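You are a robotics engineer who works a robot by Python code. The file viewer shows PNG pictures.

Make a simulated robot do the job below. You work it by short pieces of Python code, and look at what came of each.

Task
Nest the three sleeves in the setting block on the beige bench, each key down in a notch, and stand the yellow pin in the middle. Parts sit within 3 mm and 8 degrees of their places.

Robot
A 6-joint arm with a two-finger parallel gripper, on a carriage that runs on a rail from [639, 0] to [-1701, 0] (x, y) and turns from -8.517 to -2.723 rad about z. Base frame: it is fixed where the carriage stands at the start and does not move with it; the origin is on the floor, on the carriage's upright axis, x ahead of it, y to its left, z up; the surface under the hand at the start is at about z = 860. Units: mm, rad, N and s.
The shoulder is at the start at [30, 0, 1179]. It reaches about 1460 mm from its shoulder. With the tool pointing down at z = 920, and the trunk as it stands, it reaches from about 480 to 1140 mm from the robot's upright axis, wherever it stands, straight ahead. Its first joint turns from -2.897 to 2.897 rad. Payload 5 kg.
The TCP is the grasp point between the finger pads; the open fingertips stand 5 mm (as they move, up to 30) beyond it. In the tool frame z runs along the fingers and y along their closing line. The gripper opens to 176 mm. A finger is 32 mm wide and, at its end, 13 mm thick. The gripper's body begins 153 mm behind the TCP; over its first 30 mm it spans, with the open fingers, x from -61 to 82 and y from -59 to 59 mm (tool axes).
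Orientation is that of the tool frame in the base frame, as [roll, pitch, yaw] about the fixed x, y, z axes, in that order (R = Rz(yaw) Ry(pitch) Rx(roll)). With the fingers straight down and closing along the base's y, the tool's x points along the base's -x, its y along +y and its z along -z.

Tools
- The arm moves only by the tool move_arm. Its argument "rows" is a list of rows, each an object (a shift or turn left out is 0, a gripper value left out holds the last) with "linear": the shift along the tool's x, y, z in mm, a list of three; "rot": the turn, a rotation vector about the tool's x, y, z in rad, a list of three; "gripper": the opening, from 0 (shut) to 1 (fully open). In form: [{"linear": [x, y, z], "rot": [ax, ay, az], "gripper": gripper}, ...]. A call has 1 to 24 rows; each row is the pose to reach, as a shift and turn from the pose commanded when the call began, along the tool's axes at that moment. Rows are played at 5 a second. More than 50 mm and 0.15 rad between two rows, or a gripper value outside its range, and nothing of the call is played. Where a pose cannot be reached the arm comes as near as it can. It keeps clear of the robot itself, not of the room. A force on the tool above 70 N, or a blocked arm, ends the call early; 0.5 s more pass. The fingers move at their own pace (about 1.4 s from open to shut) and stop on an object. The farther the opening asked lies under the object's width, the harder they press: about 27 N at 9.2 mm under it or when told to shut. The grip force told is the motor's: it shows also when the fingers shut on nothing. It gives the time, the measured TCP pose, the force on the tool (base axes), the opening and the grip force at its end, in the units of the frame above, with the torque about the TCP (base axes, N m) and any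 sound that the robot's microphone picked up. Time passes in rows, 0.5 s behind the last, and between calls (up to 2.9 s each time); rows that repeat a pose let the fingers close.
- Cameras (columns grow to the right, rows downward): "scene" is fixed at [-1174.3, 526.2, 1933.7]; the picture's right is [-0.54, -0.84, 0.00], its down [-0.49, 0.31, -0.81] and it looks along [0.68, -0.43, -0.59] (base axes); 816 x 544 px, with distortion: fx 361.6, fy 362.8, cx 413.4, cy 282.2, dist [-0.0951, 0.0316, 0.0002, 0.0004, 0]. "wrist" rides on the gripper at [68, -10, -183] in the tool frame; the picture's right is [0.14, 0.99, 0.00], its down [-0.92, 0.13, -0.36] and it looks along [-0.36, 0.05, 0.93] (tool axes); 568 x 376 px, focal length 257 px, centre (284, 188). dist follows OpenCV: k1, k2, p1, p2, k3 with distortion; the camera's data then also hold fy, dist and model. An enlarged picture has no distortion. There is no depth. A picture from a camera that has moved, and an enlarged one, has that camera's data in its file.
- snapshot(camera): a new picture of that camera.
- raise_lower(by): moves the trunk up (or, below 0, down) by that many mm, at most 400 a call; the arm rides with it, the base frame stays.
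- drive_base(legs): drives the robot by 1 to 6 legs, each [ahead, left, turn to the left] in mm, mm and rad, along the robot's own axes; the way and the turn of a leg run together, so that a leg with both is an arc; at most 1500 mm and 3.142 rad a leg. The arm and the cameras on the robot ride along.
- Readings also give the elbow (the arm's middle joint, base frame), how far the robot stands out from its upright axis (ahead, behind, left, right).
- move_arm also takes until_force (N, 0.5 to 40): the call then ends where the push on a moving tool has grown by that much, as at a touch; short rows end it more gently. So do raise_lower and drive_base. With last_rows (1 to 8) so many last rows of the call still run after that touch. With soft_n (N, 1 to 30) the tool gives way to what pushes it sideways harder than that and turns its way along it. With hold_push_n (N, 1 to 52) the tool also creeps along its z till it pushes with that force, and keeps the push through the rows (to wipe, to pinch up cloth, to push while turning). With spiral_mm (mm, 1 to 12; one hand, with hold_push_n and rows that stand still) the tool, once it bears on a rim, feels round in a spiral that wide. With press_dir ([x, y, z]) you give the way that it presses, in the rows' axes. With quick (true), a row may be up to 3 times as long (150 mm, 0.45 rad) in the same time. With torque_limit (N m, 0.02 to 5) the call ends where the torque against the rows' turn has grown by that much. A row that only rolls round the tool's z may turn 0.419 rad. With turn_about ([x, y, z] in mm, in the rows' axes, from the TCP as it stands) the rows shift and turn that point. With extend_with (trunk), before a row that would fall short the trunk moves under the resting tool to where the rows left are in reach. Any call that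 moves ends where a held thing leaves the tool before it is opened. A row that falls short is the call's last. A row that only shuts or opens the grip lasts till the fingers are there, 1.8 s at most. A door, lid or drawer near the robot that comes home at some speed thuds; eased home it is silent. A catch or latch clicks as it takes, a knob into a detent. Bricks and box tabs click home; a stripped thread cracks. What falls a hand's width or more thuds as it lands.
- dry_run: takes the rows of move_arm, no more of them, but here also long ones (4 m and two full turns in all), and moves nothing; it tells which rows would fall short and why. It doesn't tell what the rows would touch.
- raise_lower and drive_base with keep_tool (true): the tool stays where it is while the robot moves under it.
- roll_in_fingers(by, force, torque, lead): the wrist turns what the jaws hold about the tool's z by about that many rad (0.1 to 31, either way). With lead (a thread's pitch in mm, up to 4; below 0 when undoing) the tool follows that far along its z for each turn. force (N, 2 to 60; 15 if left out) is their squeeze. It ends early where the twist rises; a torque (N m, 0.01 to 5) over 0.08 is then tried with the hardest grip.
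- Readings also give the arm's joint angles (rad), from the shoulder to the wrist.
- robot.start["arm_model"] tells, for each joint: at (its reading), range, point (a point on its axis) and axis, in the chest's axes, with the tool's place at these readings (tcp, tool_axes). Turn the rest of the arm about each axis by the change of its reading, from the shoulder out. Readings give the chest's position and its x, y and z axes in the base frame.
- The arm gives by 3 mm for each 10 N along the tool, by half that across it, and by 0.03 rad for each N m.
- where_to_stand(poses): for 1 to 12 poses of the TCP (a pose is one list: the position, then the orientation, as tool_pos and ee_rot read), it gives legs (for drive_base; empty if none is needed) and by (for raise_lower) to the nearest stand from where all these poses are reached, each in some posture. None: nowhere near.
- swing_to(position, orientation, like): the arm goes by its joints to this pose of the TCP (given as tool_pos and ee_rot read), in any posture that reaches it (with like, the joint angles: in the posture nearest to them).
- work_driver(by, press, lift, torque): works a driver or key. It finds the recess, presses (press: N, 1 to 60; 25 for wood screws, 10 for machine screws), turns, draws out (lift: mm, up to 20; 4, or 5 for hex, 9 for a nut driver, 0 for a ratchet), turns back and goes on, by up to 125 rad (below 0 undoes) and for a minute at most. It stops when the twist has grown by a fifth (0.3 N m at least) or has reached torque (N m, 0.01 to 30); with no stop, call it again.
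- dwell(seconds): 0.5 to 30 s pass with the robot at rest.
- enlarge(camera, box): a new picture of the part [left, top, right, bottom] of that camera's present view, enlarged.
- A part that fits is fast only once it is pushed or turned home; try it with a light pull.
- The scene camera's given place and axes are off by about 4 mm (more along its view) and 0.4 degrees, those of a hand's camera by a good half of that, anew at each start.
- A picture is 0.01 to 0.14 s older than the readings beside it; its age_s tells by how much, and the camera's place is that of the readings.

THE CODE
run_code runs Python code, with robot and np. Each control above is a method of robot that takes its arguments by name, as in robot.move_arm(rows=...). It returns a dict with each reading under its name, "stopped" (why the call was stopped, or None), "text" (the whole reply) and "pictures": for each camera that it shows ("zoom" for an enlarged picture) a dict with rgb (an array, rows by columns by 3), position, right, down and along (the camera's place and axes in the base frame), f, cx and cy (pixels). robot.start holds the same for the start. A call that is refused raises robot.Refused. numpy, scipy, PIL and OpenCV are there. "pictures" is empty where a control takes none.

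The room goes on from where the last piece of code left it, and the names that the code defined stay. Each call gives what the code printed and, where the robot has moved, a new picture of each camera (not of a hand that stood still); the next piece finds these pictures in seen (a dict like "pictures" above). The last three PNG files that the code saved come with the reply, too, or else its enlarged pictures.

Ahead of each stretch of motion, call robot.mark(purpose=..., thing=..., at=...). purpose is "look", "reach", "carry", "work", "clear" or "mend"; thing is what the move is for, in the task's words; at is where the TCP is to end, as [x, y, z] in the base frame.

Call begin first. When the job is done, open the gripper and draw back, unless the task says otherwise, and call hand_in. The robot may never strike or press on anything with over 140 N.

Request:
begin()

```text
The code runs in /workdir/runs/start0.
time: 0.0
tool_pos: [392.1, 646.9, 1155.9]
ee_rot: [-3.141, 0.0, 3.141]
wrist_force: [0.0, -1.1, -0.4]
ft_torque: [-0.03, 0.02, 0.01]
opening: 176.0
finger_force: 0.0
joint angles: [-1.063, 0.476, 0.0, 1.738, 0.0, 0.927, 1.063]
elbow: [195.5, 294.6, 1737.4]
trunk travel left (down, up): [-146.0, 204.0]
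robot x, y, heading: [1.9, -2.8, -0.002]
stands out: [869.0, 1931.0, 768.0, 247.0]
chest position: [0.3, -0.5, 1178.5]
chest axes: [[1.0, 0.0, 0.0], [0.0, 1.0, 0.0], [0.0, 0.0, 1.0]]
at 0 s; pictures: scene, wrist
```

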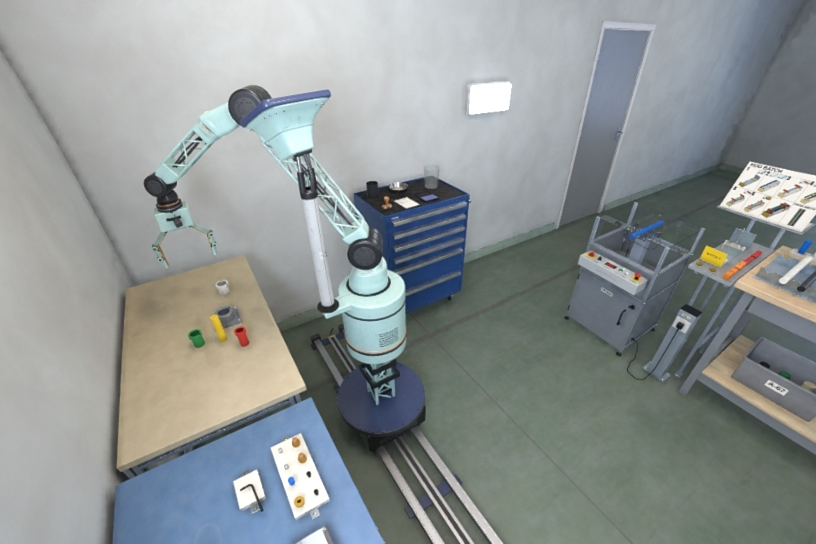

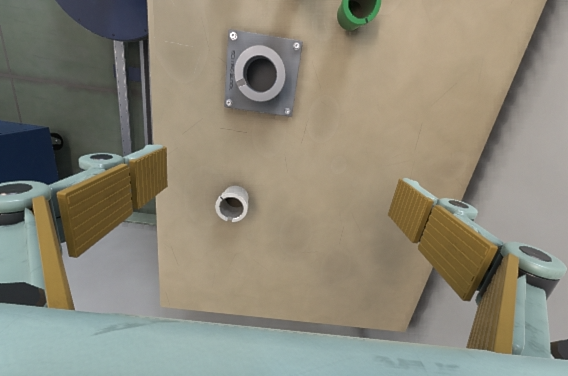

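```python
print(robot.start.keys())
print(robot.start['arm_model'])
for k,p in robot.start['pictures'].items():
    print(k,{a:b for a,b in p.items() if a!='rgb'})
z1=robot.enlarge(camera='scene',box=[170,265,290,360])
z2=robot.enlarge(camera='wrist',box=[205,20,325,125])
z3=robot.enlarge(camera='wrist',box=[195,175,275,235])
for z in (z1,z2,z3):
    print(z['text'], z['pictures']['zoom']['rgb'].shape, {a:b for a,b in z['pictures']['zoom'].items() if a!='rgb'})
```

```text
dict_keys(['stopped', 'text', 'time', 'tool_pos', 'ee_rot', 'wrist_force', 'ft_torque', 'opening', 'finger_force', 'joint angles', 'elbow', 'trunk travel left (down, up)', 'robot x, y, heading', 'stands out', 'chest position', 'chest axes', 'pictures', 'arm_model'])
{'at': [-1.06256, 0.47682, 0.0, 1.73817, 0.0, 0.92625, 1.06238], 'range': [[-2.86234, 2.86234], [-1.46608, 2.05949], [0.0, 0.0], [0.03491, 2.56563], [-2.86234, 2.86234], [-2.00713, 2.00713], [-3.00197, 3.00197]], 'point': [[30.0, 0.0, -178.0], [30.0, 0.0, 0.0], [73.5, 78.2, 173.1], [194.6, 295.4, 556.5], [266.3, 424.2, 502.0], [390.8, 647.6, 309.9], [390.8, 647.6, 239.9]], 'axis': [[0.0, 0.0, -1.0], [-0.8736, 0.4867, 0.0], [0.0, 0.0, 0.0], [-0.8736, 0.4867, 0.0], [0.3891, 0.6984, -0.6007], [-0.8736, 0.4867, 0.0], [0.0002, 0.0002, -1.0]], 'slides': [False, False, False, False, False, False, False], 'tcp': [390.8, 647.6, -23.1], 'tool_axes': [[-1.0, -0.0002, -0.0002], [-0.0002, 1.0, 0.0002], [0.0002, 0.0002, -1.0]]}
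scene {'position': array([-1174.3,   526.2,  1933.7]), 'right': array([-0.5365, -0.8439,  0.    ]), 'down': array([-0.495 ,  0.3147, -0.8099]), 'along': array([ 0.6835, -0.4345, -0.5865]), 'f': 361.6, 'cx': 413.4, 'cy': 282.2, 'fy': 362.8, 'dist': array([-0.0951,  0.0316,  0.0002,  0.0004,  0.    ]), 'model': 'radial', 'age_s': 0.11}
wrist {'position': array([ 323. ,  638.2, 1339.1]), 'right': array([-0.1375,  0.9905,  0.0016]), 'down': array([0.9231, 0.1275, 0.3629]), 'along': array([ 0.3593,  0.0514, -0.9319]), 'f': 257.4, 'cx': 284.0, 'cy': 188.0, 'age_s': 0.036}
5.48 times; it has an f, cx and cy of its own (542, 816, 3) {'position': array([-1174.3,   526.2,  1933.7]), 'right': array([-0.5365, -0.8439,  0.    ]), 'down': array([-0.495 ,  0.3147, -0.8099]), 'along': array([ 0.6835, -0.4345, -0.5865]), 'f': 1982.9, 'cx': 1447.5, 'cy': 98.0, 'age_s': 0.11}
3.58 times; it has an f, cx and cy of its own (376, 568, 3) {'position': array([ 323. ,  638.2, 1339.1]), 'right': array([-0.1375,  0.9905,  0.0016]), 'down': array([0.9231, 0.1275, 0.3629]), 'along': array([ 0.3593,  0.0514, -0.9319]), 'f': 921.7, 'cx': 352.0, 'cy': 601.6, 'age_s': 0.036}
6.27 times; it has an f, cx and cy of its own (376, 568, 3) {'position': array([ 323. ,  638.2, 1339.1]), 'right': array([-0.1375,  0.9905,  0.0016]), 'down': array([0.9231, 0.1275, 0.3629]), 'along': array([ 0.3593,  0.0514, -0.9319]), 'f': 1613.0, 'cx': 591.1, 'cy': 81.5, 'age_s': 0.036}
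at 0 s; pictures: 002_zoom.png, 003_zoom.png, 004_zoom.png
```

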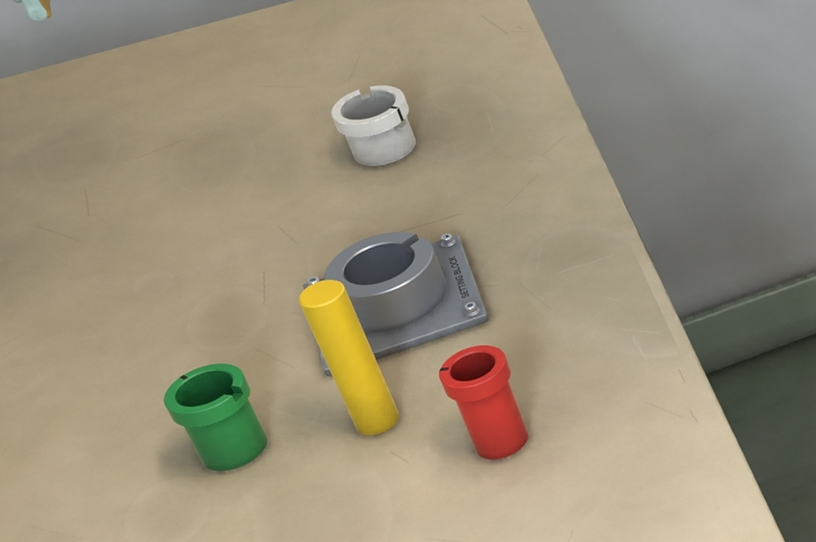

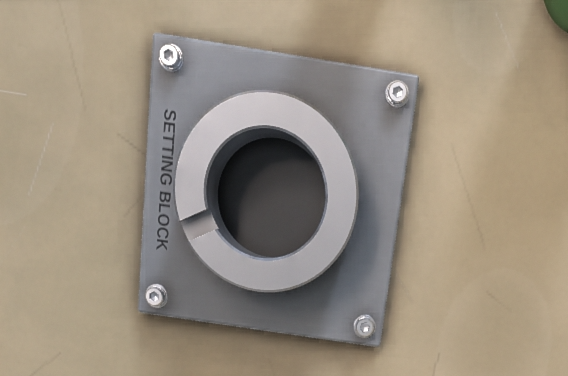

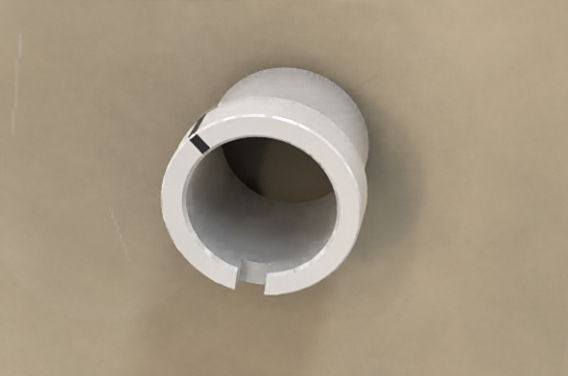

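```python
from PIL import Image
import cv2
S={}
S['white']=robot.enlarge(camera='scene',box=[207,275,239,299])['pictures']['zoom']
S['block']=robot.enlarge(camera='scene',box=[205,300,250,334])['pictures']['zoom']
S['green']=robot.enlarge(camera='scene',box=[180,326,214,351])['pictures']['zoom']
S['red']=robot.enlarge(camera='scene',box=[224,323,260,350])['pictures']['zoom']
S['pin']=robot.enlarge(camera='scene',box=[198,310,243,345])['pictures']['zoom']
W={}
W['green']=robot.enlarge(camera='wrist',box=[325,0,395,46])['pictures']['zoom']
W['block']=z2['pictures']['zoom'];W['white']=z3['pictures']['zoom']
S['all']=z1['pictures']['zoom']
for k,v in S.items(): print(k,v['f'],v['cx'],v['cy'],v['rgb'].shape)
Image.fromarray(np.vstack([np.hstack([S['white']['rgb'],S['block']['rgb']]),np.hstack([S['green']['rgb'],S['red']['rgb']])])).save('a.png')
Image.fromarray(W['green']['rgb']).save('b.png')
Image.fromarray(S['pin']['rgb']).save('c.png')
```

```text
white 5127.4 3180.4 201.3 (542, 816, 3)
block 5127.4 3115.4 -235.3 (542, 816, 3)
green 5127.4 3587.1 -553.5 (542, 816, 3)
red 5127.4 2897.3 -515.2 (542, 816, 3)
pin 5127.4 3223.7 -389.0 (542, 816, 3)
all 1982.9 1447.5 98.0 (542, 816, 3)
at 0 s; pictures: a.png, b.png, c.png
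```

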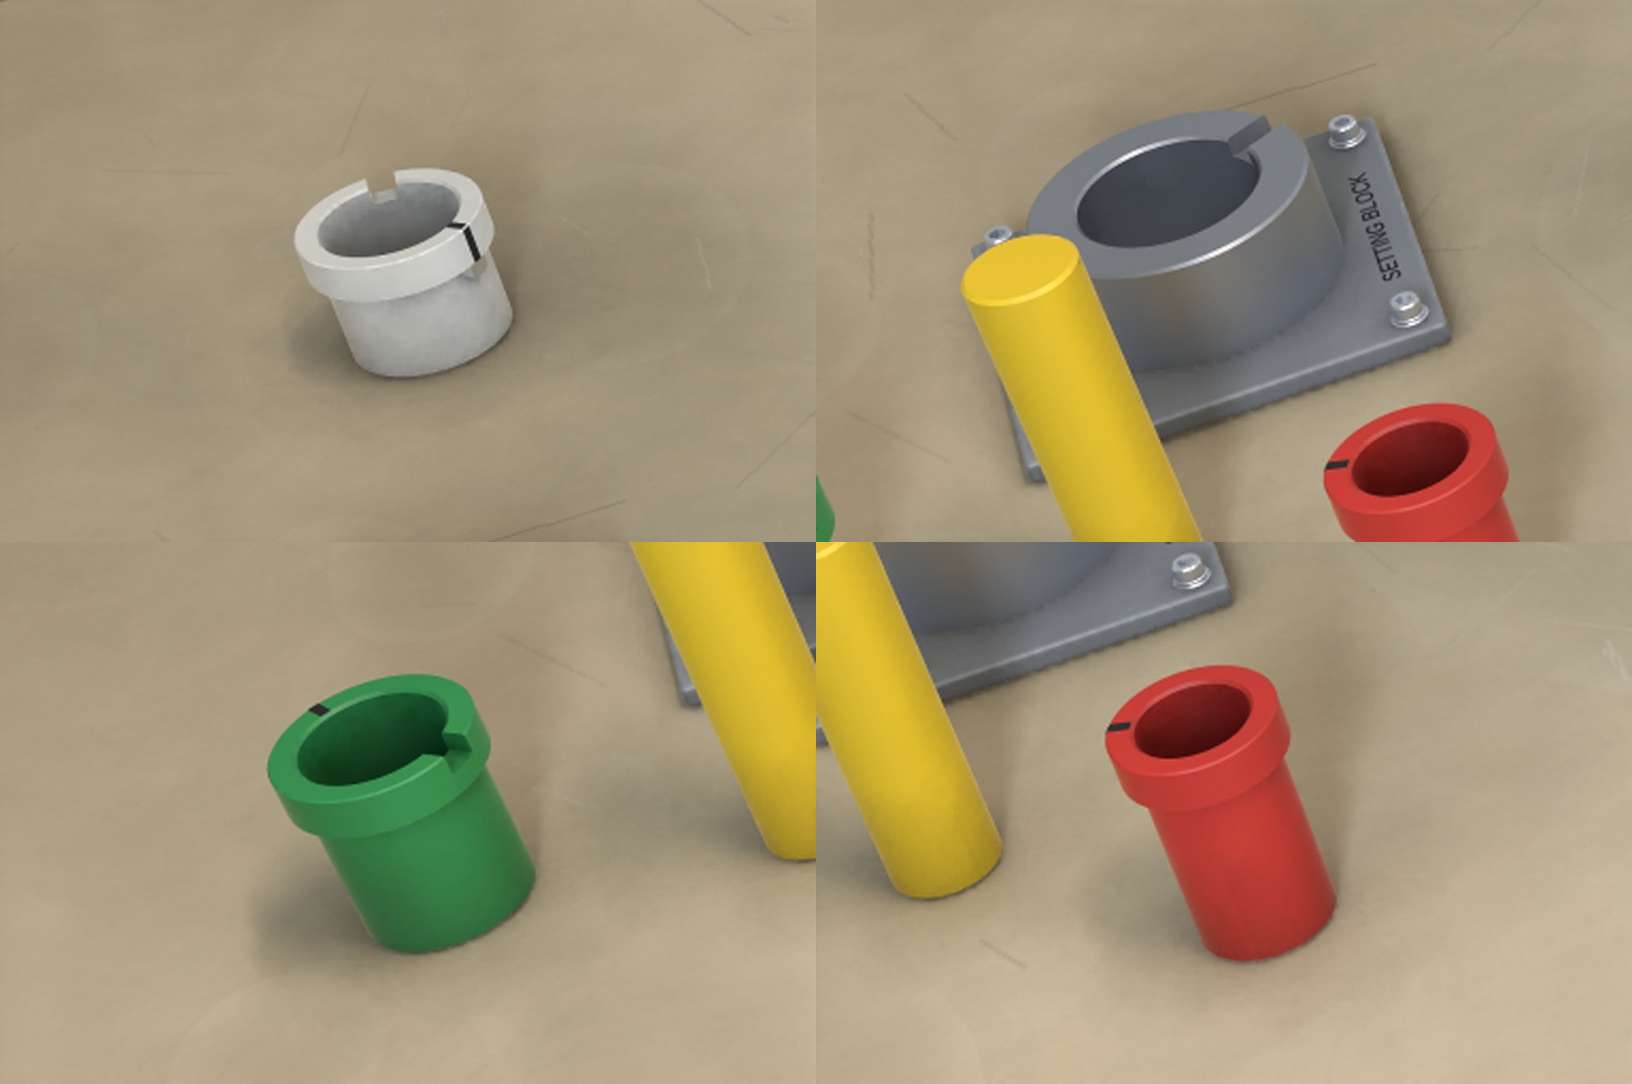

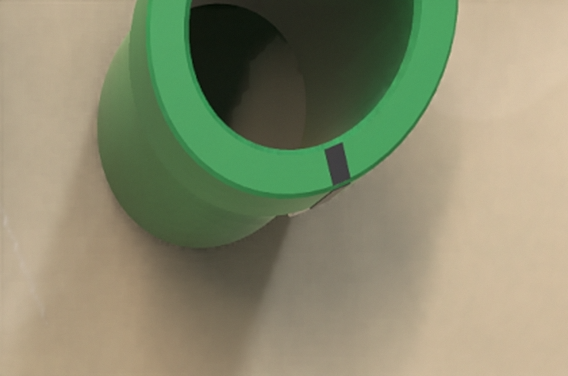

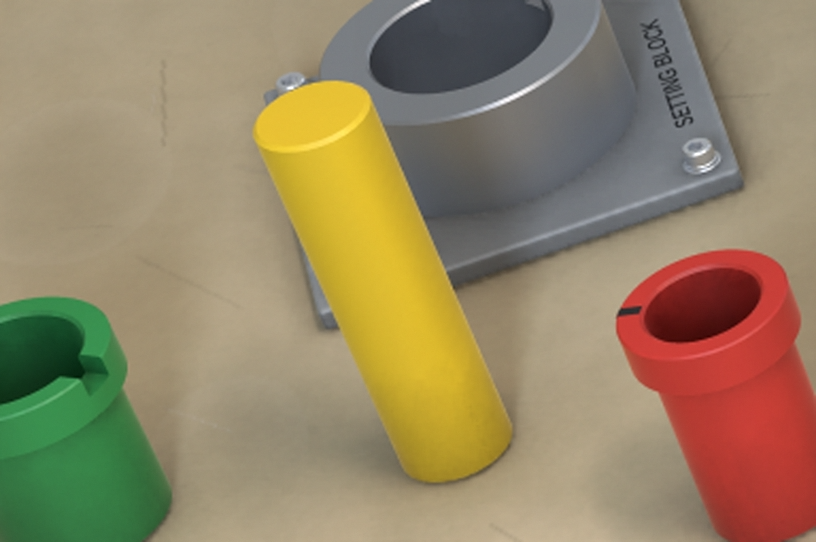

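```python
from scipy.spatial.transform import Rotation as Rot
from scipy.optimize import least_squares
np.set_printoptions(precision=2,suppress=True,linewidth=150)
def ray(c,u,v):
    d=c['along']+c['right']*(u-c['cx'])/c['f']+c['down']*(v-c['cy'])/c['f']
    return np.array(c['position'],float),d/np.linalg.norm(d)
def onz(c,u,v,z):
    o,d=ray(c,u,v);return o+d*(z-o[2])/d[2]
def proj(c,P):
    q=np.asarray(P,float)-c['position'];w=q@c['along']
    return np.stack([c['cx']+c['f']*(q@c['right'])/w,c['cy']+c['f']*(q@c['down'])/w],-1)
def tri(*obs):
    A=np.zeros((3,3));b=np.zeros(3);rs=[ray(*o) for o in obs]
    for o,d in rs:
        M=np.eye(3)-np.outer(d,d);A+=M;b+=M@o
    p=np.linalg.solve(A,b)
    return p,[round(float(np.linalg.norm(np.cross(p-o,d))),2) for o,d in rs]
print('screw1',tri((S['block'],1344-816,124),(W['block'],155,297)))
print('screw2',tri((S['block'],1405-816,301),(W['block'],170,55)))
print('screw3',tri((S['block'],998-816,235),(W['block'],365,328)))
print('corner',tri((S['block'],1372-816,119),(W['block'],139,313)))
print('corner',tri((S['block'],1448-816,322),(W['block'],155,33)))
print('notch',tri((S['block'],1264-816,116),(W['block'],191,239)))
print('white mark',tri((S['white'],457,226),(W['white'],200,144)))
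print('white notch',tri((S['white'],366,180),(W['white'],265,295)))
print('green mark',tri((S['green'],319,710-542),(W['green'],337,163)))
for k,(u,v) in dict(green=(447,897-542),red=(1268-816,915-542),pin=(456,445),white=(430,332)).items():
    print(k,onz(S[k],u,v,860))
```

```text
screw1 (array([360.85, 547.34, 860.2 ]), [1.27, 1.27])
screw2 (array([256.03, 547.93, 862.57]), [1.0, 1.0])
screw3 (array([361.39, 651.24, 859.92]), [0.35, 0.35])
corner (array([370.17, 538.79, 852.31]), [1.77, 1.77])
corner (array([247.36, 539.02, 855.88]), [0.69, 0.69])
notch (array([331.26, 567.71, 893.12]), [0.78, 0.78])
white mark (array([530.63, 551.02, 892.61]), [2.21, 2.21])
white notch (array([581.04, 573.26, 889.97]), [2.11, 2.11])
green mark (array([218.38, 741.87, 913.2 ]), [0.53, 0.53])
green [185.26 729.29 860.  ]
red [ 86.75 559.41 860.  ]
pin [160.03 634.15 860.  ]
white [521.05 572.53 860.  ]
at 0 s; pictures: none, as the robot has not moved
```

```python
from scipy.ndimage import map_coordinates, gaussian_filter
def circ(x,y,z,r,a):
    return np.stack([x+r*np.cos(a),y+r*np.sin(a),np.full_like(a,z)],-1)
def fitc(P):
    A=np.c_[2*P[:,0],2*P[:,1],np.ones(len(P))];s=np.linalg.lstsq(A,(P[:,:2]**2).sum(1),rcond=None)[0]
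    x0=[s[0],s[1],np.sqrt(s[2]+s[0]**2+s[1]**2)]
    r=least_squares(lambda q:np.hypot(P[:,0]-q[0],P[:,1]-q[1])-q[2],x0,loss='cauchy',f_scale=0.15)
    return r.x,np.median(abs(r.fun))
def back(c,uv,z): return np.array([onz(c,u,v,z) for u,v in uv])
def edges(c,x,y,z,r,w=5,arcs=((0,360),),thr=2.0,sign=0,step=2):
    a=np.radians(np.concatenate([np.arange(p,q,step) for p,q in arcs]).astype(float))
    im=gaussian_filter(c['rgb'].astype(float),(0.8,0.8,0))
    p=proj(c,circ(x,y,z,r,a));t=proj(c,circ(x,y,z,r,a+1e-3))-p;n=np.c_[t[:,1],-t[:,0]];n/=np.linalg.norm(n,axis=1)[:,None]
    o=proj(c,circ(x,y,z,r+1,a))-p;n*=np.sign((o*n).sum(1))[:,None]
    s=np.arange(-w,w+.01,.25);out=[];H,Wd=im.shape[:2]
    for pi,ni in zip(p,n):
        q=pi+s[:,None]*ni
        if q.min()<1 or q[:,0].max()>Wd-2 or q[:,1].max()>H-2: continue
        v=np.stack([map_coordinates(im[...,k],[q[:,1],q[:,0]],order=1) for k in range(3)],-1)
        g=gaussian_filter(np.gradient(v,axis=0)*4,(2,0))
        g=np.linalg.norm(g,axis=1)/1.73 if sign==0 else sign*g.mean(1)
        i=g.argmax()
        if g[i]<thr or i in(0,len(s)-1): continue
        d=.5*(g[i-1]-g[i+1])/(g[i-1]-2*g[i]+g[i+1]);out.append(pi+(s[i]+d*.25)*ni)
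    return np.array(out)
def refine(c,x,y,z,r,w=5,**k):
    for ww in (w,max(2.5,w/2)):
        e=edges(c,x,y,z,r,w=ww,**k);(x,y,r),m=fitc(back(c,e,z))
    return np.array([x,y,z,r]),e,m
def show(c,circles=(),pts=(),name=None,sc=2):
    im=cv2.resize(c['rgb'],None,fx=sc,fy=sc,interpolation=cv2.INTER_CUBIC).copy()
    for q in circles:
        for p in proj(c,circ(*q,np.radians(np.arange(0,360,4.)))): cv2.circle(im,(int(round((p[0]+.5)*sc-.5)),int(round((p[1]+.5)*sc-.5))),1,(0,0,255),-1)
    for e in pts:
        for p in e: cv2.circle(im,(int(round((p[0]+.5)*sc-.5)),int(round((p[1]+.5)*sc-.5))),1,(255,0,255),-1)
    if name: Image.fromarray(im).save(name)
    return im
def ang(c,u,v,q):
    p=onz(c,u,v,q[2]);return round(float(np.degrees(np.arctan2(p[1]-q[1],p[0]-q[0]))),1),round(float(np.hypot(p[1]-q[1],p[0]-q[0])),1)
def byhand(c,uv,z,**k):
    (x,y,r),_=fitc(back(c,uv,z));return refine(c,x,y,z,r,**k)
bo=byhand(W['block'],[(175,190),(265,91),(357,190),(268,291)],895);bi=byhand(W['block'],[(205,190),(265,126),(328,195),(268,259)],895)
wo=byhand(W['white'],[(162,205),(255,115),(361,205),(290,291)],895);wi=byhand(W['white'],[(186,205),(255,137),(337,205),(290,268)],895)
for n,q in zip('bo bi wo wi'.split(),(bo,bi,wo,wi)): print(n,q[0],q[2])
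print('block notch',[ang(W['block'],*p,bo[0]) for p in [(180,220),(191,239),(208,208),(218,229)]])
print('white key',ang(W['white'],200,144,wi[0]),'notch',[ang(W['white'],*p,wi[0]) for p in [(235,290),(265,295)]])
ims=[]
for k,z,uv,mk in [('green',913,[(298,766-542),(370,697-542),(447,718-542),(360,785-542)],[(319,168),(468,197),(452,218)]),('red',925,[(1135-816,738-542),(1200-816,686-542),(1250-816,706-542),(1180-816,758-542)],[(1119-816,728-542)]),('white',895,[(319,237),(430,183),(460,205),(370,257)],[(457,226),(366,180),(395,172)]),('block',895,[(1078-816,213),(1170-816,143),(1258-816,180),(1140-816,247)],[(1264-816,116),(1285-816,125)]),('pin',960,[(255,132),(310,84),(370,100),(310,148)],[])]:
    q=byhand(S[k],uv,z);print(k,q[0],q[2],[ang(S[k],*p,q[0]) for p in mk])
Image.fromarray(np.vstack([show(W['block'],[bo[0],bi[0]]),show(W['white'],[wo[0],wi[0]])])).save('a.png')
```

```text
bo [308.48 598.32 895.    40.02] 0.05788322792793821
bi [307.86 598.23 895.    26.85] 0.12035253155794123
wo [548.18 568.68 895.    30.42] 0.04848056487163177
wi [548.08 568.81 895.    22.91] 0.02879260082290891
block notch [(-66.8, 39.7), (-53.7, 38.6), (-69.8, 26.2), (-48.8, 25.9)]
white key (-132.5, 26.5) notch [(-11.7, 30.9), (5.8, 30.9)]
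green [197.68 730.11 913.    18.66] 0.07776564308993983 [(28.5, 23.6), (-122.8, 27.4), (-140.0, 28.4)]
red [101.45 559.67 925.    15.23] 0.06039517196210298 [(66.4, 19.6)]
white [542.45 572.35 895.    22.09] 0.16880643239042747 [(-131.5, 25.8), (5.3, 29.1), (-13.0, 29.4)]
block [304.67 600.37 895.    25.58] 0.11799117849986018 [(-53.6, 39.7), (-67.4, 39.8)]
pin [198.71 636.99 960.    15.33] 0.08983247205626999 []
at 0 s; pictures: a.png
```

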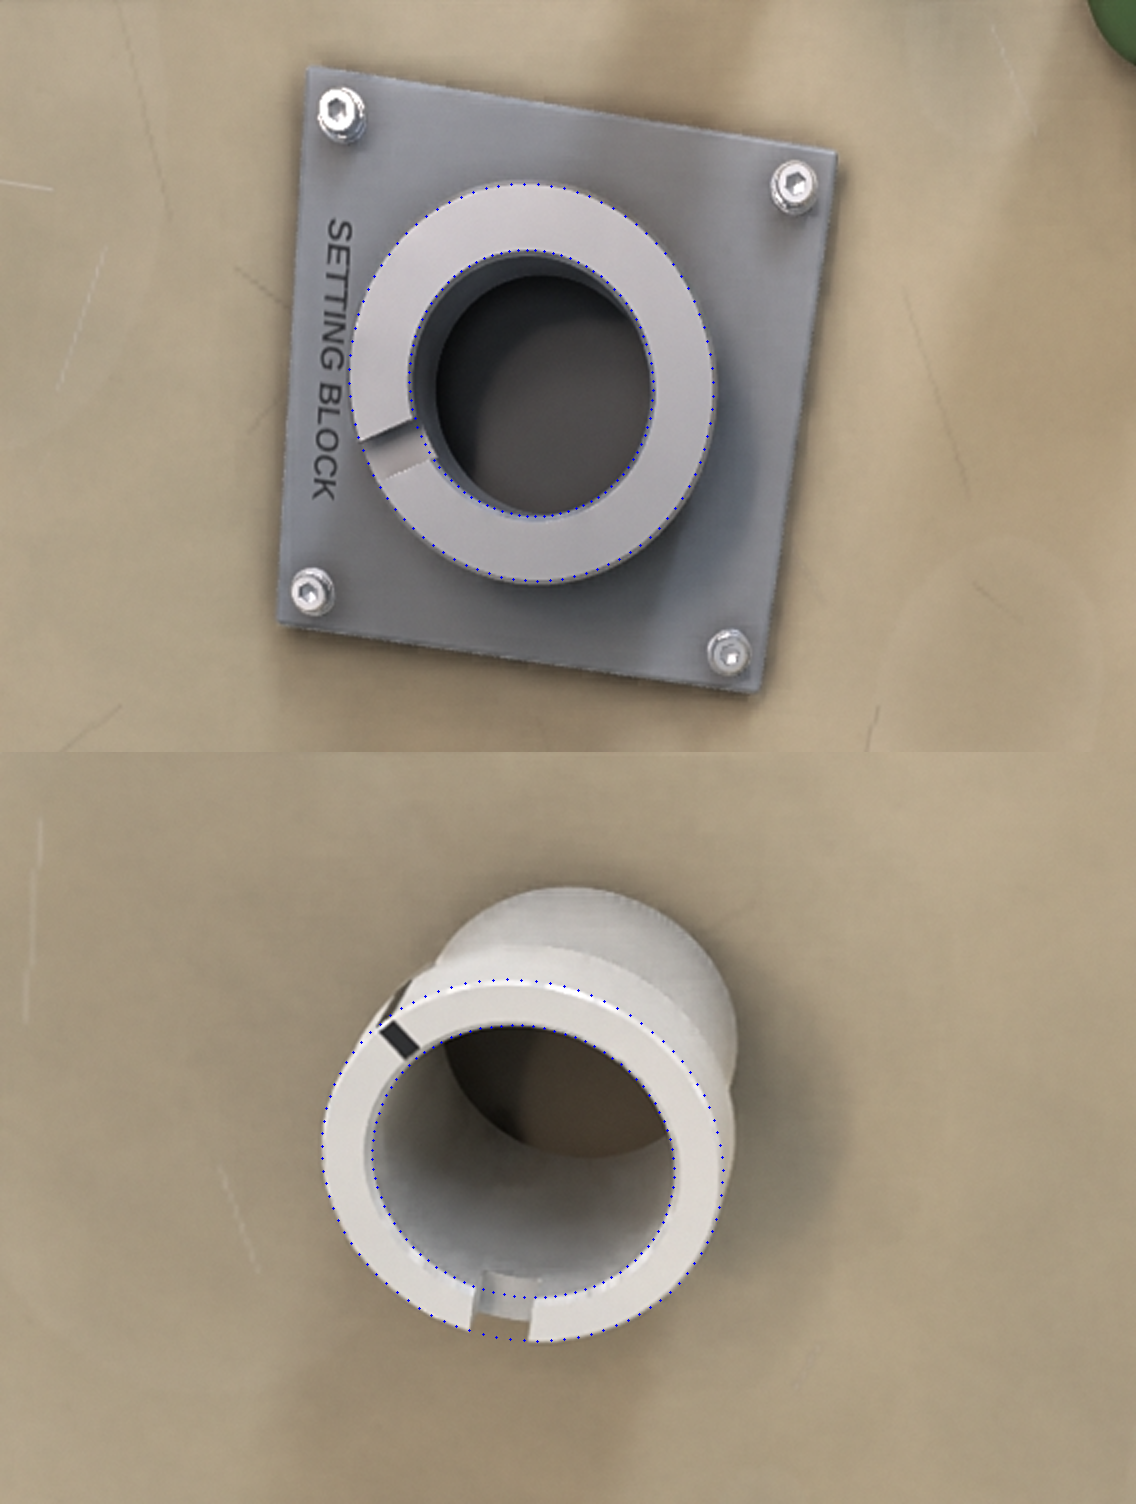

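```python
from scipy.interpolate import PchipInterpolator
last=robot.start
LOG=[]
def Rth(th): return Rot.from_euler('z',np.radians(th))*Rot.from_matrix(np.diag([-1.,1,-1]))
def theta(r):
    m=Rot.from_euler('xyz',r['ee_rot']).as_matrix();return np.degrees(np.arctan2(-m[1,0],-m[0,0]))
cmd=dict(p=np.array([391.2,647.5,1155.7]),th=0.0,g=176.)
def plan(wps,g=None,v=36.,w=6.5,nmin=3,gspan=(0,1)):
    # wps: list of (x,y,z,theta); one smooth path from the commanded pose
    K=np.array([list(cmd['p'])+[cmd['th']]]+[list(q) for q in wps],float)
    d=np.maximum(np.linalg.norm(np.diff(K[:,:3],axis=0),axis=1)/v,abs(np.diff(K[:,3]))/w)+1e-6
    s=np.r_[0,np.cumsum(d)];f=PchipInterpolator(s,K,axis=0)
    n=max(nmin,int(np.ceil(s[-1]))+2)
    while True:
        sp=np.minimum(1,np.minimum(np.arange(1,n+1),np.arange(n,0,-1))/3.);t=np.cumsum(sp)/sp.sum()
        Q=f(t*s[-1]);D=np.diff(np.vstack([K[0],Q]),axis=0)
        if np.linalg.norm(D[:,:3],axis=1).max()<49 and abs(D[:,3]).max()<8.45: break
        n+=1
    R0=Rth(cmd['th']);rows=[]
    for i,q in enumerate(Q):
        r=dict(linear=R0.inv().apply(q[:3]-cmd['p']).tolist(),rot=[0,0,float(-np.radians(q[3]-cmd['th']))])
        if g is not None and (i+1)/n>=gspan[0]: r['gripper']=float(g/176)
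        rows.append(r)
    return rows,Q
def rep(r):
    print({k:r[k] for k in ('stopped','time','tool_pos','ee_rot','wrist_force','ft_torque','opening','finger_force')},'theta',round(theta(r),2))
def go(wps,g=None,kw={},**k):
    global last
    rows,Q=plan(wps,g,**k);assert len(rows)<=24,len(rows)
    last=robot.move_arm(rows=rows,**kw);LOG.append(last)
    if last['stopped']: cmd['p']=np.array(last['tool_pos']);cmd['th']=theta(last);print(last['text'])
    else: cmd['p']=Q[-1,:3].copy();cmd['th']=Q[-1,3]
    if g is not None: cmd['g']=g
    rep(last);print('cmd',cmd);return last
def zoomat(P,rad,cam='wrist'):
    c=robot.snapshot(camera=cam)['pictures'][cam]
    q=np.array(P,float)-c['position'];w=q@c['along'];x=q@c['right']/w;y=q@c['down']/w
    if 'dist' in c:
        r2=x*x+y*y;k=1+c['dist'][0]*r2+c['dist'][1]*r2*r2;x*=k;y*=k
    u=c['cx']+c['f']*x;v=c['cy']+c['f']*y;h=c['f']*rad/w;H,Wd=c['rgb'].shape[:2]
    return robot.enlarge(camera=cam,box=[int(max(0,u-h)),int(max(0,v-h)),int(min(Wd,u+h)),int(min(H,v+h))])['pictures']['zoom']
robot.mark(purpose='reach',thing='white sleeve',at=[548,569,975])
go([(548,569,975,0)],g=92)
W1=zoomat([548,569,885],52)
S1=zoomat([548,569,930],100,'scene')
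print(W1['position'])
Image.fromarray(W1['rgb']).save('a.png');Image.fromarray(S1['rgb']).save('b.png')
```

```text
{'stopped': None, 'time': 2.3, 'tool_pos': [548.7, 569.8, 974.3], 'ee_rot': [-3.141, -0.006, -3.141], 'wrist_force': [-0.6, -0.8, -0.4], 'ft_torque': [-0.01, 0.03, -0.01], 'opening': 91.6, 'finger_force': 0.0} theta 0.03
cmd {'p': array([548., 569., 975.]), 'th': np.float64(0.0), 'g': 92}
[ 480.   561.4 1157.4]
at 2 s; pictures: scene, wrist, a.png, b.png
```

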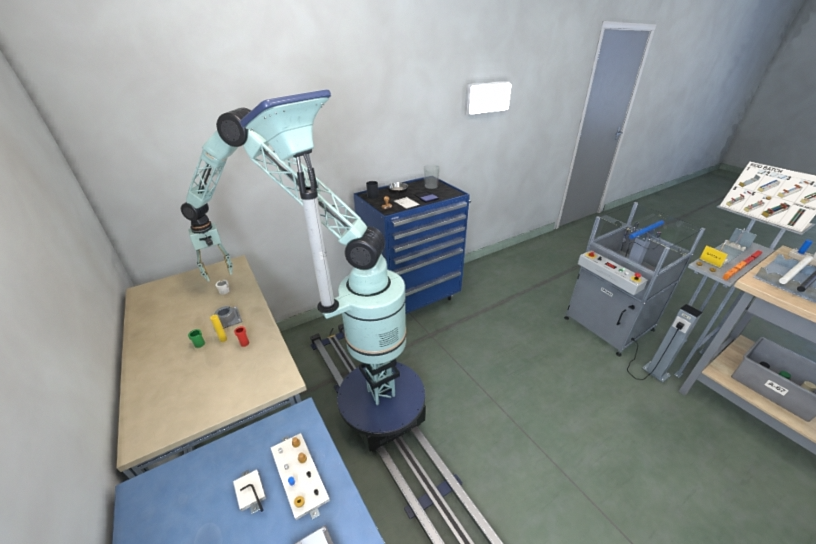

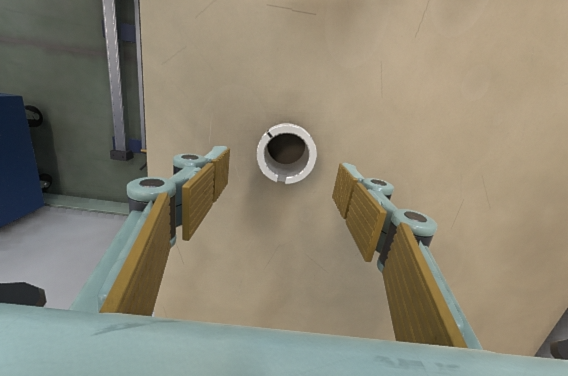

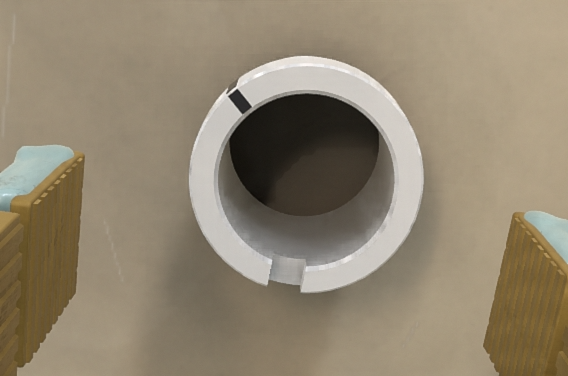

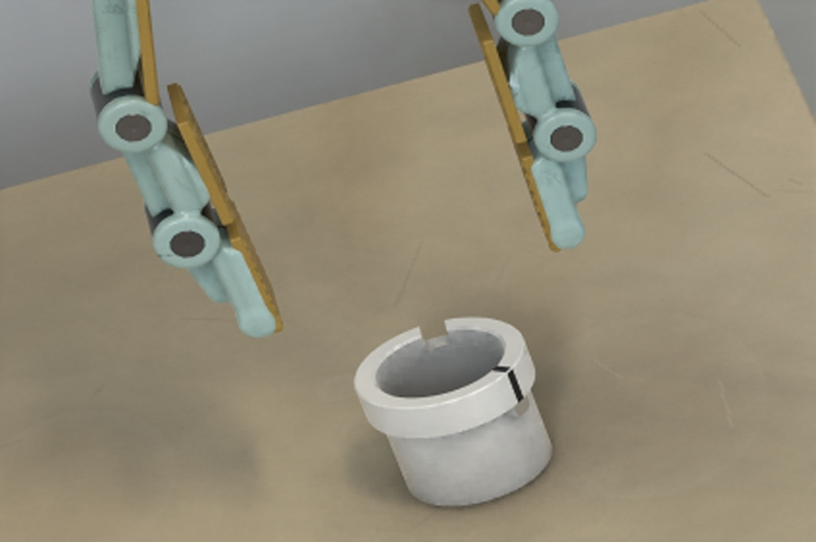

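```python
F1=seen['wrist'];r1=last
print({k:v for k,v in W1.items() if k!='rgb'});print(last['text'])
o1=byhand(W1,[(190,180),(305,68),(423,180),(320,291)],895);i1=byhand(W1,[(218,180),(305,93),(395,180),(320,264)],895)
print(o1[0],o1[2],i1[0],i1[2])
for z in (885,890,895,900,905,910):
    print(z,fitc(back(W1,o1[1],z))[0],fitc(back(W['white'],wo[1],z))[0],'|',fitc(back(W1,i1[1],z))[0],fitc(back(W['white'],wi[1],z))[0])
print(tri((W1,240,101),(W['white'],200,144)),tri((W1,267,286),(W['white'],235,290)),tri((W1,301,292),(W['white'],265,295)))
FL=robot.enlarge(camera='wrist',box=[170,135,250,215])['pictures']['zoom'];FR=robot.enlarge(camera='wrist',box=[315,150,395,230])['pictures']['zoom']
Image.fromarray(np.vstack([show(FL),show(FR)])).save('a.png')
show(W1,[o1[0],i1[0]],name='b.png',sc=3);
```

```text
{'position': array([ 480. ,  561.4, 1157.4]), 'right': array([-0.14,  0.99,  0.  ]), 'down': array([0.92, 0.13, 0.36]), 'along': array([ 0.35,  0.05, -0.93]), 'f': 1008.1, 'cx': 295.8, 'cy': 309.4, 'age_s': 0.036}
time: 2.3
tool_pos: [548.7, 569.8, 974.3]
ee_rot: [-3.141, -0.006, -3.141]
wrist_force: [-0.6, -0.8, -0.4]
ft_torque: [-0.01, 0.03, -0.01]
opening: 91.6
finger_force: 0.0
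joint angles: [-0.831, 0.689, 0.0, 1.794, 0.005, 0.661, 0.824]
elbow: [331.2, 333.6, 1651.0]
joints allow a turn about the tool's z of: [2.094, -3.84]
trunk travel left (down, up): [-146.0, 204.0]
robot x, y, heading: [1.9, -2.8, -0.002]
stands out: [869.0, 1931.0, 646.0, 247.0]
chest position: [0.2, -0.5, 1178.5]
chest axes: [[1.0, 0.0, 0.0001], [0.0, 1.0, 0.0], [-0.0001, 0.0, 1.0]]
[543.22 573.16 895.    30.79] 0.08972552761562191 [542.82 573.31 895.    23.41] 0.017981422021323468
885 [545.63 573.61  31.96] [553.25 567.12  31.11] | [545.21 573.76  24.31] [553.15 567.24  23.43]
890 [544.43 573.39  31.38] [550.72 567.9   30.76] | [544.01 573.53  23.86] [550.62 568.03  23.17]
895 [543.22 573.16  30.79] [548.18 568.68  30.42] | [542.82 573.31  23.41] [548.08 568.81  22.91]
900 [542.02 572.94  30.2 ] [545.65 569.46  30.08] | [541.62 573.08  22.97] [545.55 569.59  22.65]
905 [540.81 572.71  29.62] [543.11 570.25  29.74] | [540.42 572.85  22.52] [543.01 570.37  22.39]
910 [539.61 572.49  29.03] [540.57 571.03  29.39] | [539.22 572.63  22.08] [540.48 571.15  22.14]
(array([520.33, 553.8 , 916.43]), [0.25, 0.25]) (array([565.08, 566.5 , 918.04]), [0.02, 0.02]) (array([565.58, 575.28, 917.85]), [0.07, 0.07])
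at 2 s; pictures: a.png, b.png
```

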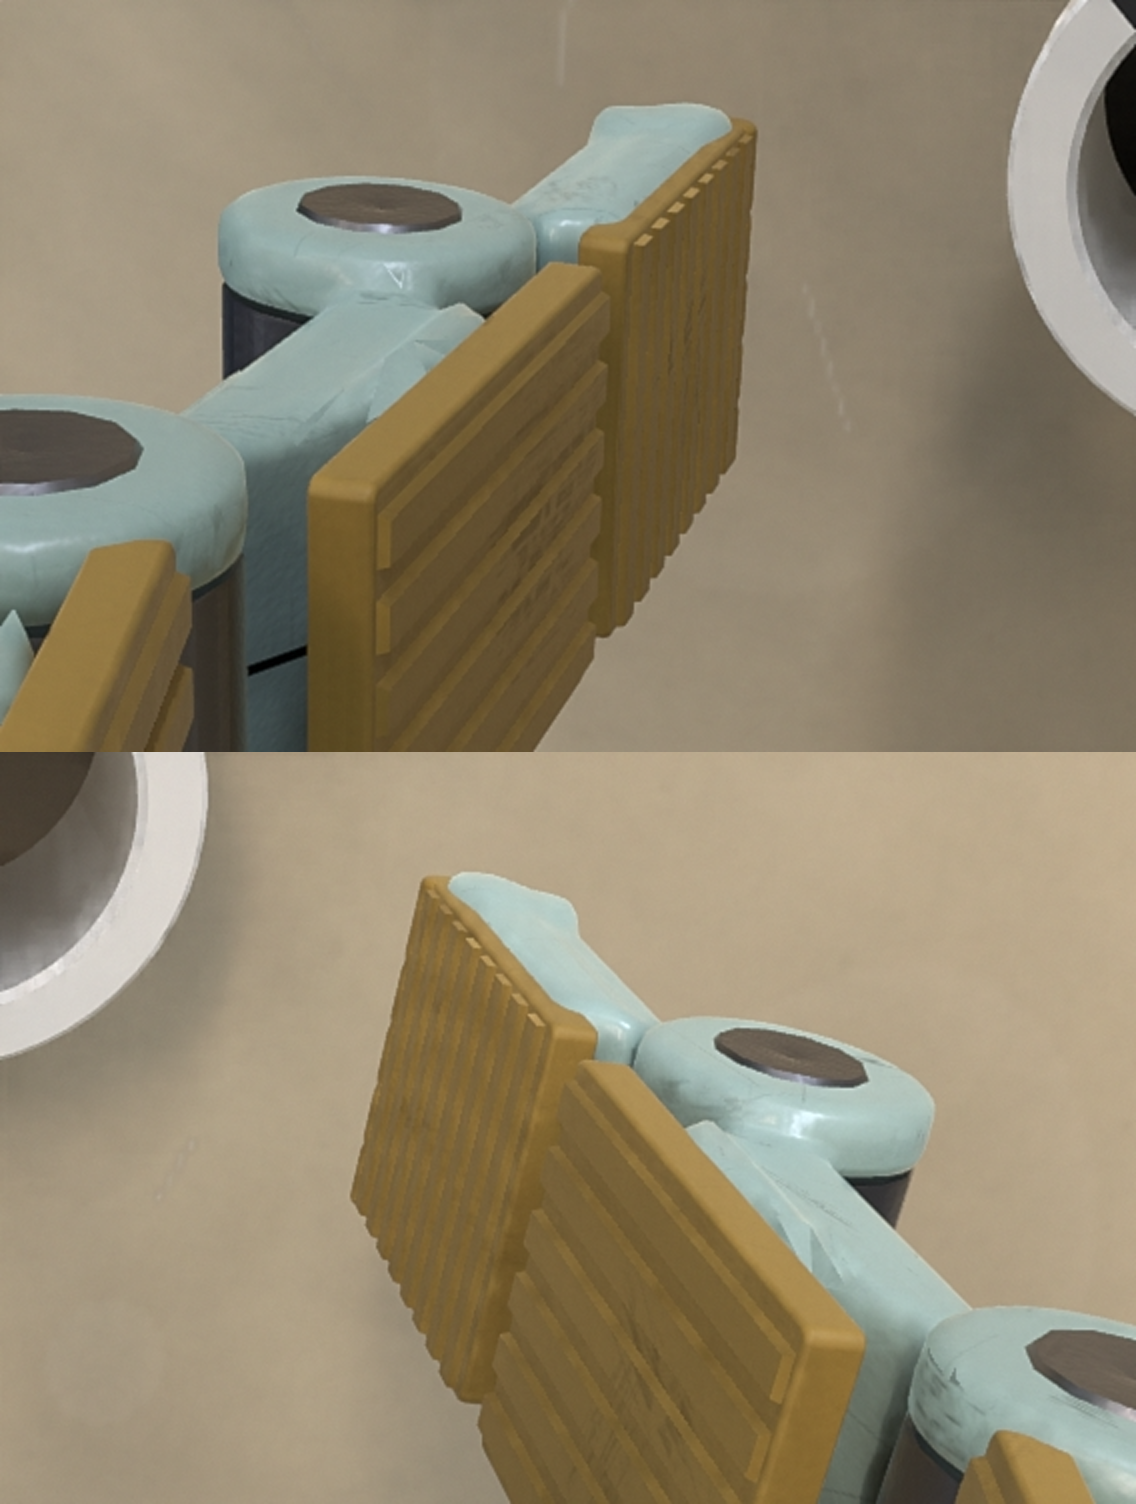

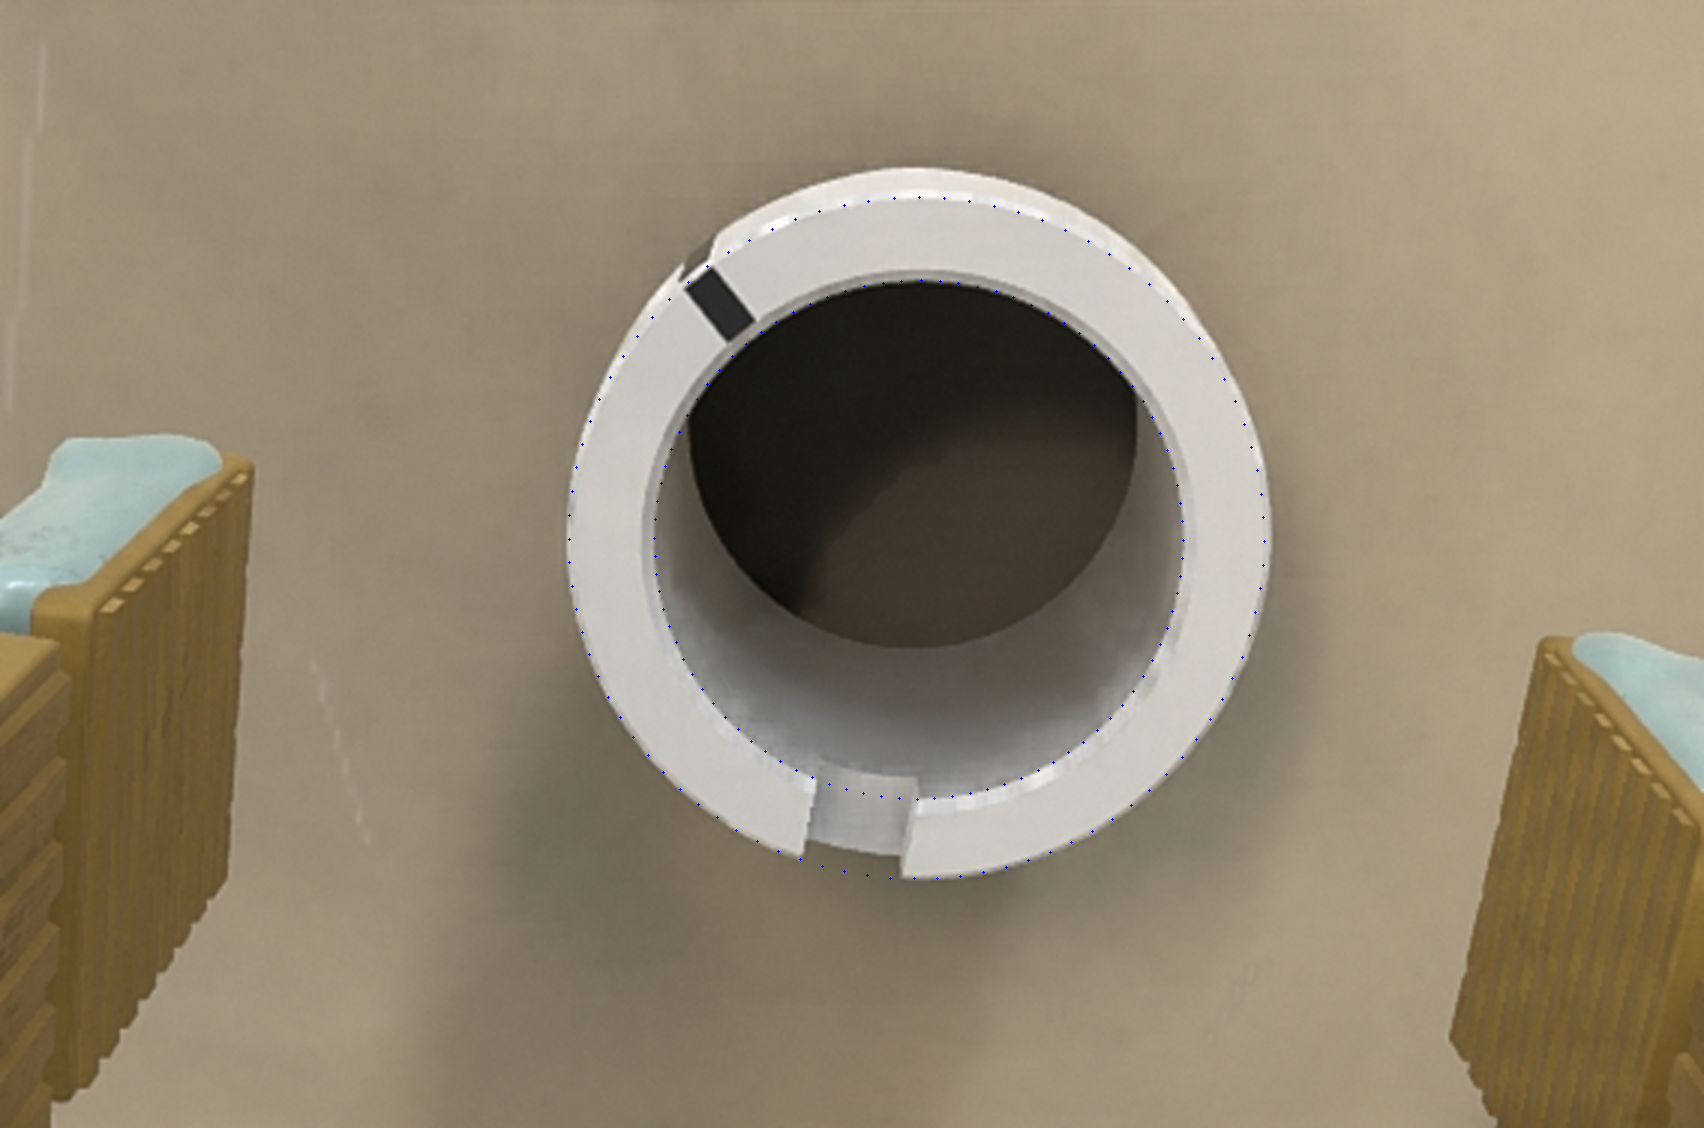

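```python
np.set_printoptions(precision=3)
def toolcam(c,r):
    R=Rot.from_euler('xyz',r['ee_rot']);d=dict(c)
    d['position']=R.inv().apply(c['position']-np.array(r['tool_pos']))
    for k in('right','down','along'): d[k]=R.inv().apply(c[k])
    return d
for c,r in ((robot.start['pictures']['wrist'],robot.start),(W1,r1)):
    t=toolcam(c,r);print(t['position'],t['right'].round(4).tolist(),t['along'].round(4).tolist())
tl,tr=toolcam(FL,r1),toolcam(FR,r1)
for z in (15,20,25,30):
    P=[onz(tl,756/2,125/2,z),onz(tl,735/2,465/2,z),onz(tr,422/2,128/2,z),onz(tr,351/2,445/2,z)]
    print(z,np.array(P)[:,:2].round(1).tolist())
for z in (-20,-15,-10,-5):
    P=[onz(tl,630/2,232/2,z),onz(tl,613/2,635/2,z),onz(tr,551/2,278/2,z),onz(tr,460/2,648/2,z)]
    print(z,np.array(P)[:,:2].round(1).tolist())
# bore bottom
for z in (855,860,865):
    a=byhand(W1,[(231,150),(250,192),(305,215),(360,190),(378,145)],z,arcs=((-80,80),))
    b=byhand(W['white'],[(224,155),(240,180),(265,196),(300,202),(330,193)],z,arcs=((-60,30),))
    print(z,a[0],b[0])
# heights from the scene view along the mark
p0=onz(S['white'],467,226,913);print(p0)
for dz in (0,10,12,14,18,20,22,50,54): print(dz,proj(S['white'],p0-[0,0,dz]))
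im=show(S['white'],sc=4)[600:1600,1100:2200];Image.fromarray(im).save('a.png')
```

```text
[  69.095   -8.85  -183.195] [0.1381, 0.9904, -0.0022] [-0.3593, 0.0522, 0.9319]
[  69.802   -8.468 -182.679] [0.1425, 0.9898, -0.0002] [-0.3581, 0.0518, 0.9322]
15 [[20.6, -43.7], [-9.6, -43.5], [20.7, 43.2], [-8.7, 43.4]]
20 [[19.4, -44.6], [-11.6, -44.4], [19.5, 44.5], [-10.7, 44.7]]
25 [[18.2, -45.5], [-13.6, -45.3], [18.2, 45.8], [-12.7, 46.0]]
30 [[16.9, -46.4], [-15.7, -46.2], [17.0, 47.1], [-14.7, 47.3]]
-20 [[20.6, -45.6], [-10.2, -45.4], [19.9, 45.6], [-10.0, 45.8]]
-15 [[19.1, -46.8], [-12.7, -46.5], [18.4, 47.2], [-12.5, 47.5]]
-10 [[17.6, -47.9], [-15.2, -47.6], [16.8, 48.9], [-14.9, 49.2]]
-5 [[16.1, -49.0], [-17.6, -48.8], [15.3, 50.6], [-17.4, 50.8]]
855 [540.618 572.802 855.     22.575] [543.695 570.145 855.     22.364]
860 [539.616 572.613 860.     22.201] [541.416 570.848 860.     22.133]
865 [538.613 572.425 865.     21.828] [539.136 571.551 865.     21.902]
[494.065 549.72  913.   ]
0 [466.765 225.698]
10 [475.94  249.555]
12 [477.768 254.307]
14 [479.593 259.053]
18 [483.236 268.526]
20 [485.053 273.252]
22 [486.869 277.972]
50 [512.029 343.394]
54 [515.585 352.64 ]
at 2 s; pictures: a.png
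```

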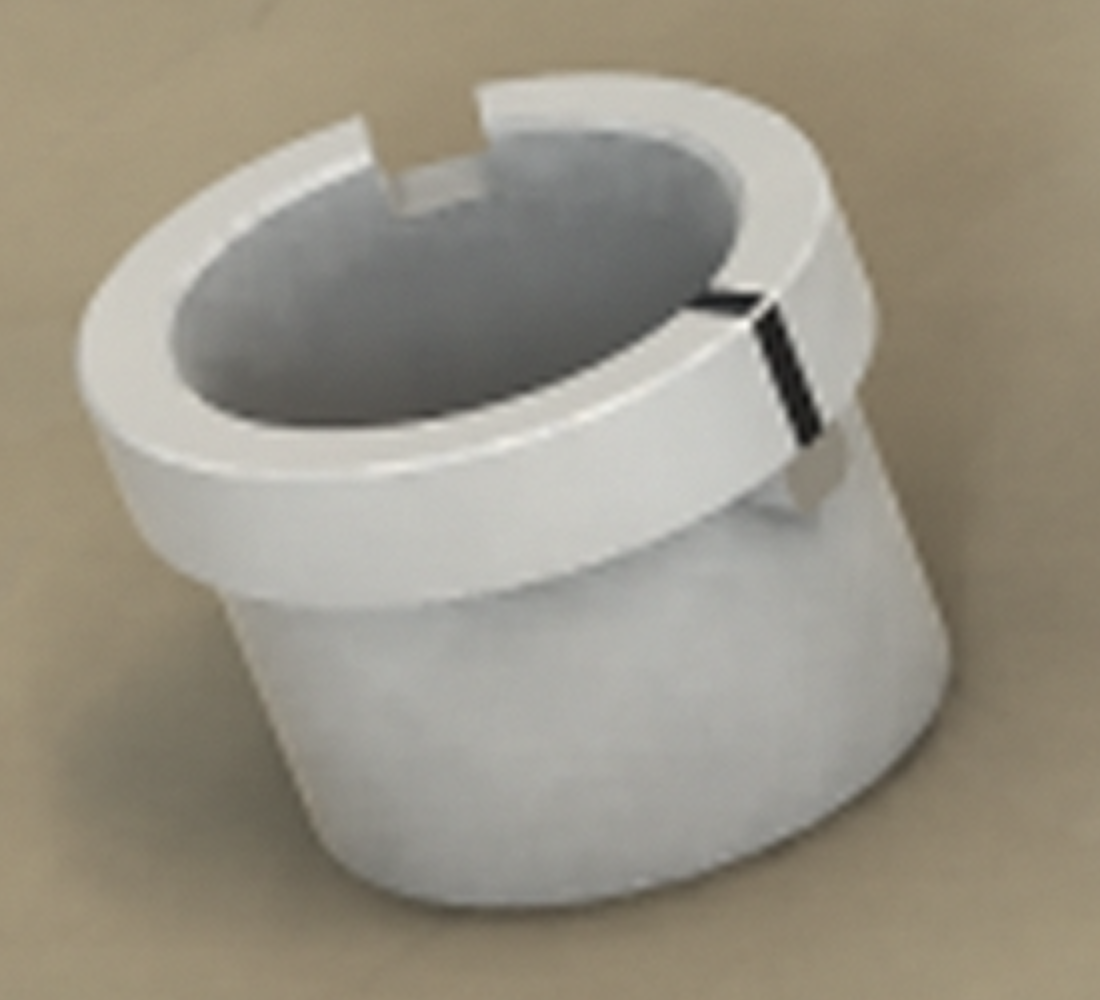

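```python
robot.mark(purpose='reach',thing='white sleeve',at=[541,571.6,927.5])
go([(541,571.6,927.5,0)],g=76,v=20)
r2=last
W2=zoomat([540,572,905],48)
S2=zoomat([540,572,905],60,'scene')
Image.fromarray(S2['rgb']).save('b.png')
o2=refine(W2,539.4,572.6,910,29.1,w=8);i2=refine(W2,539.4,572.6,909,22.2,w=8)
print(o2[0],i2[0],W2['position'])
show(W2,[o2[0],i2[0]],name='a.png');
for z in (905,909,913):print(z,fitc(back(W1,i1[1],z))[0],fitc(back(W2,i2[1],z))[0])
```

```text
{'stopped': None, 'time': 3.6, 'tool_pos': [541.2, 571.2, 926.2], 'ee_rot': [3.142, -0.004, -3.139], 'wrist_force': [0.5, 0.0, -0.9], 'ft_torque': [0.02, -0.02, 0.01], 'opening': 75.4, 'finger_force': 0.1} theta 0.15
cmd {'p': array([541. , 571.6, 927.5]), 'th': np.float64(0.0), 'g': 76}
[540.379 570.83  910.     28.741] [540.303 570.86  909.     22.035] [ 472.6  561.8 1109.7]
905 [540.421 572.854  22.521] [541.653 571.041  22.474]
909 [539.464 572.672  22.164] [540.303 570.86   22.035]
913 [538.506 572.491  21.807] [538.954 570.68   21.596]
at 4 s; pictures: scene, wrist, b.png, a.png
```

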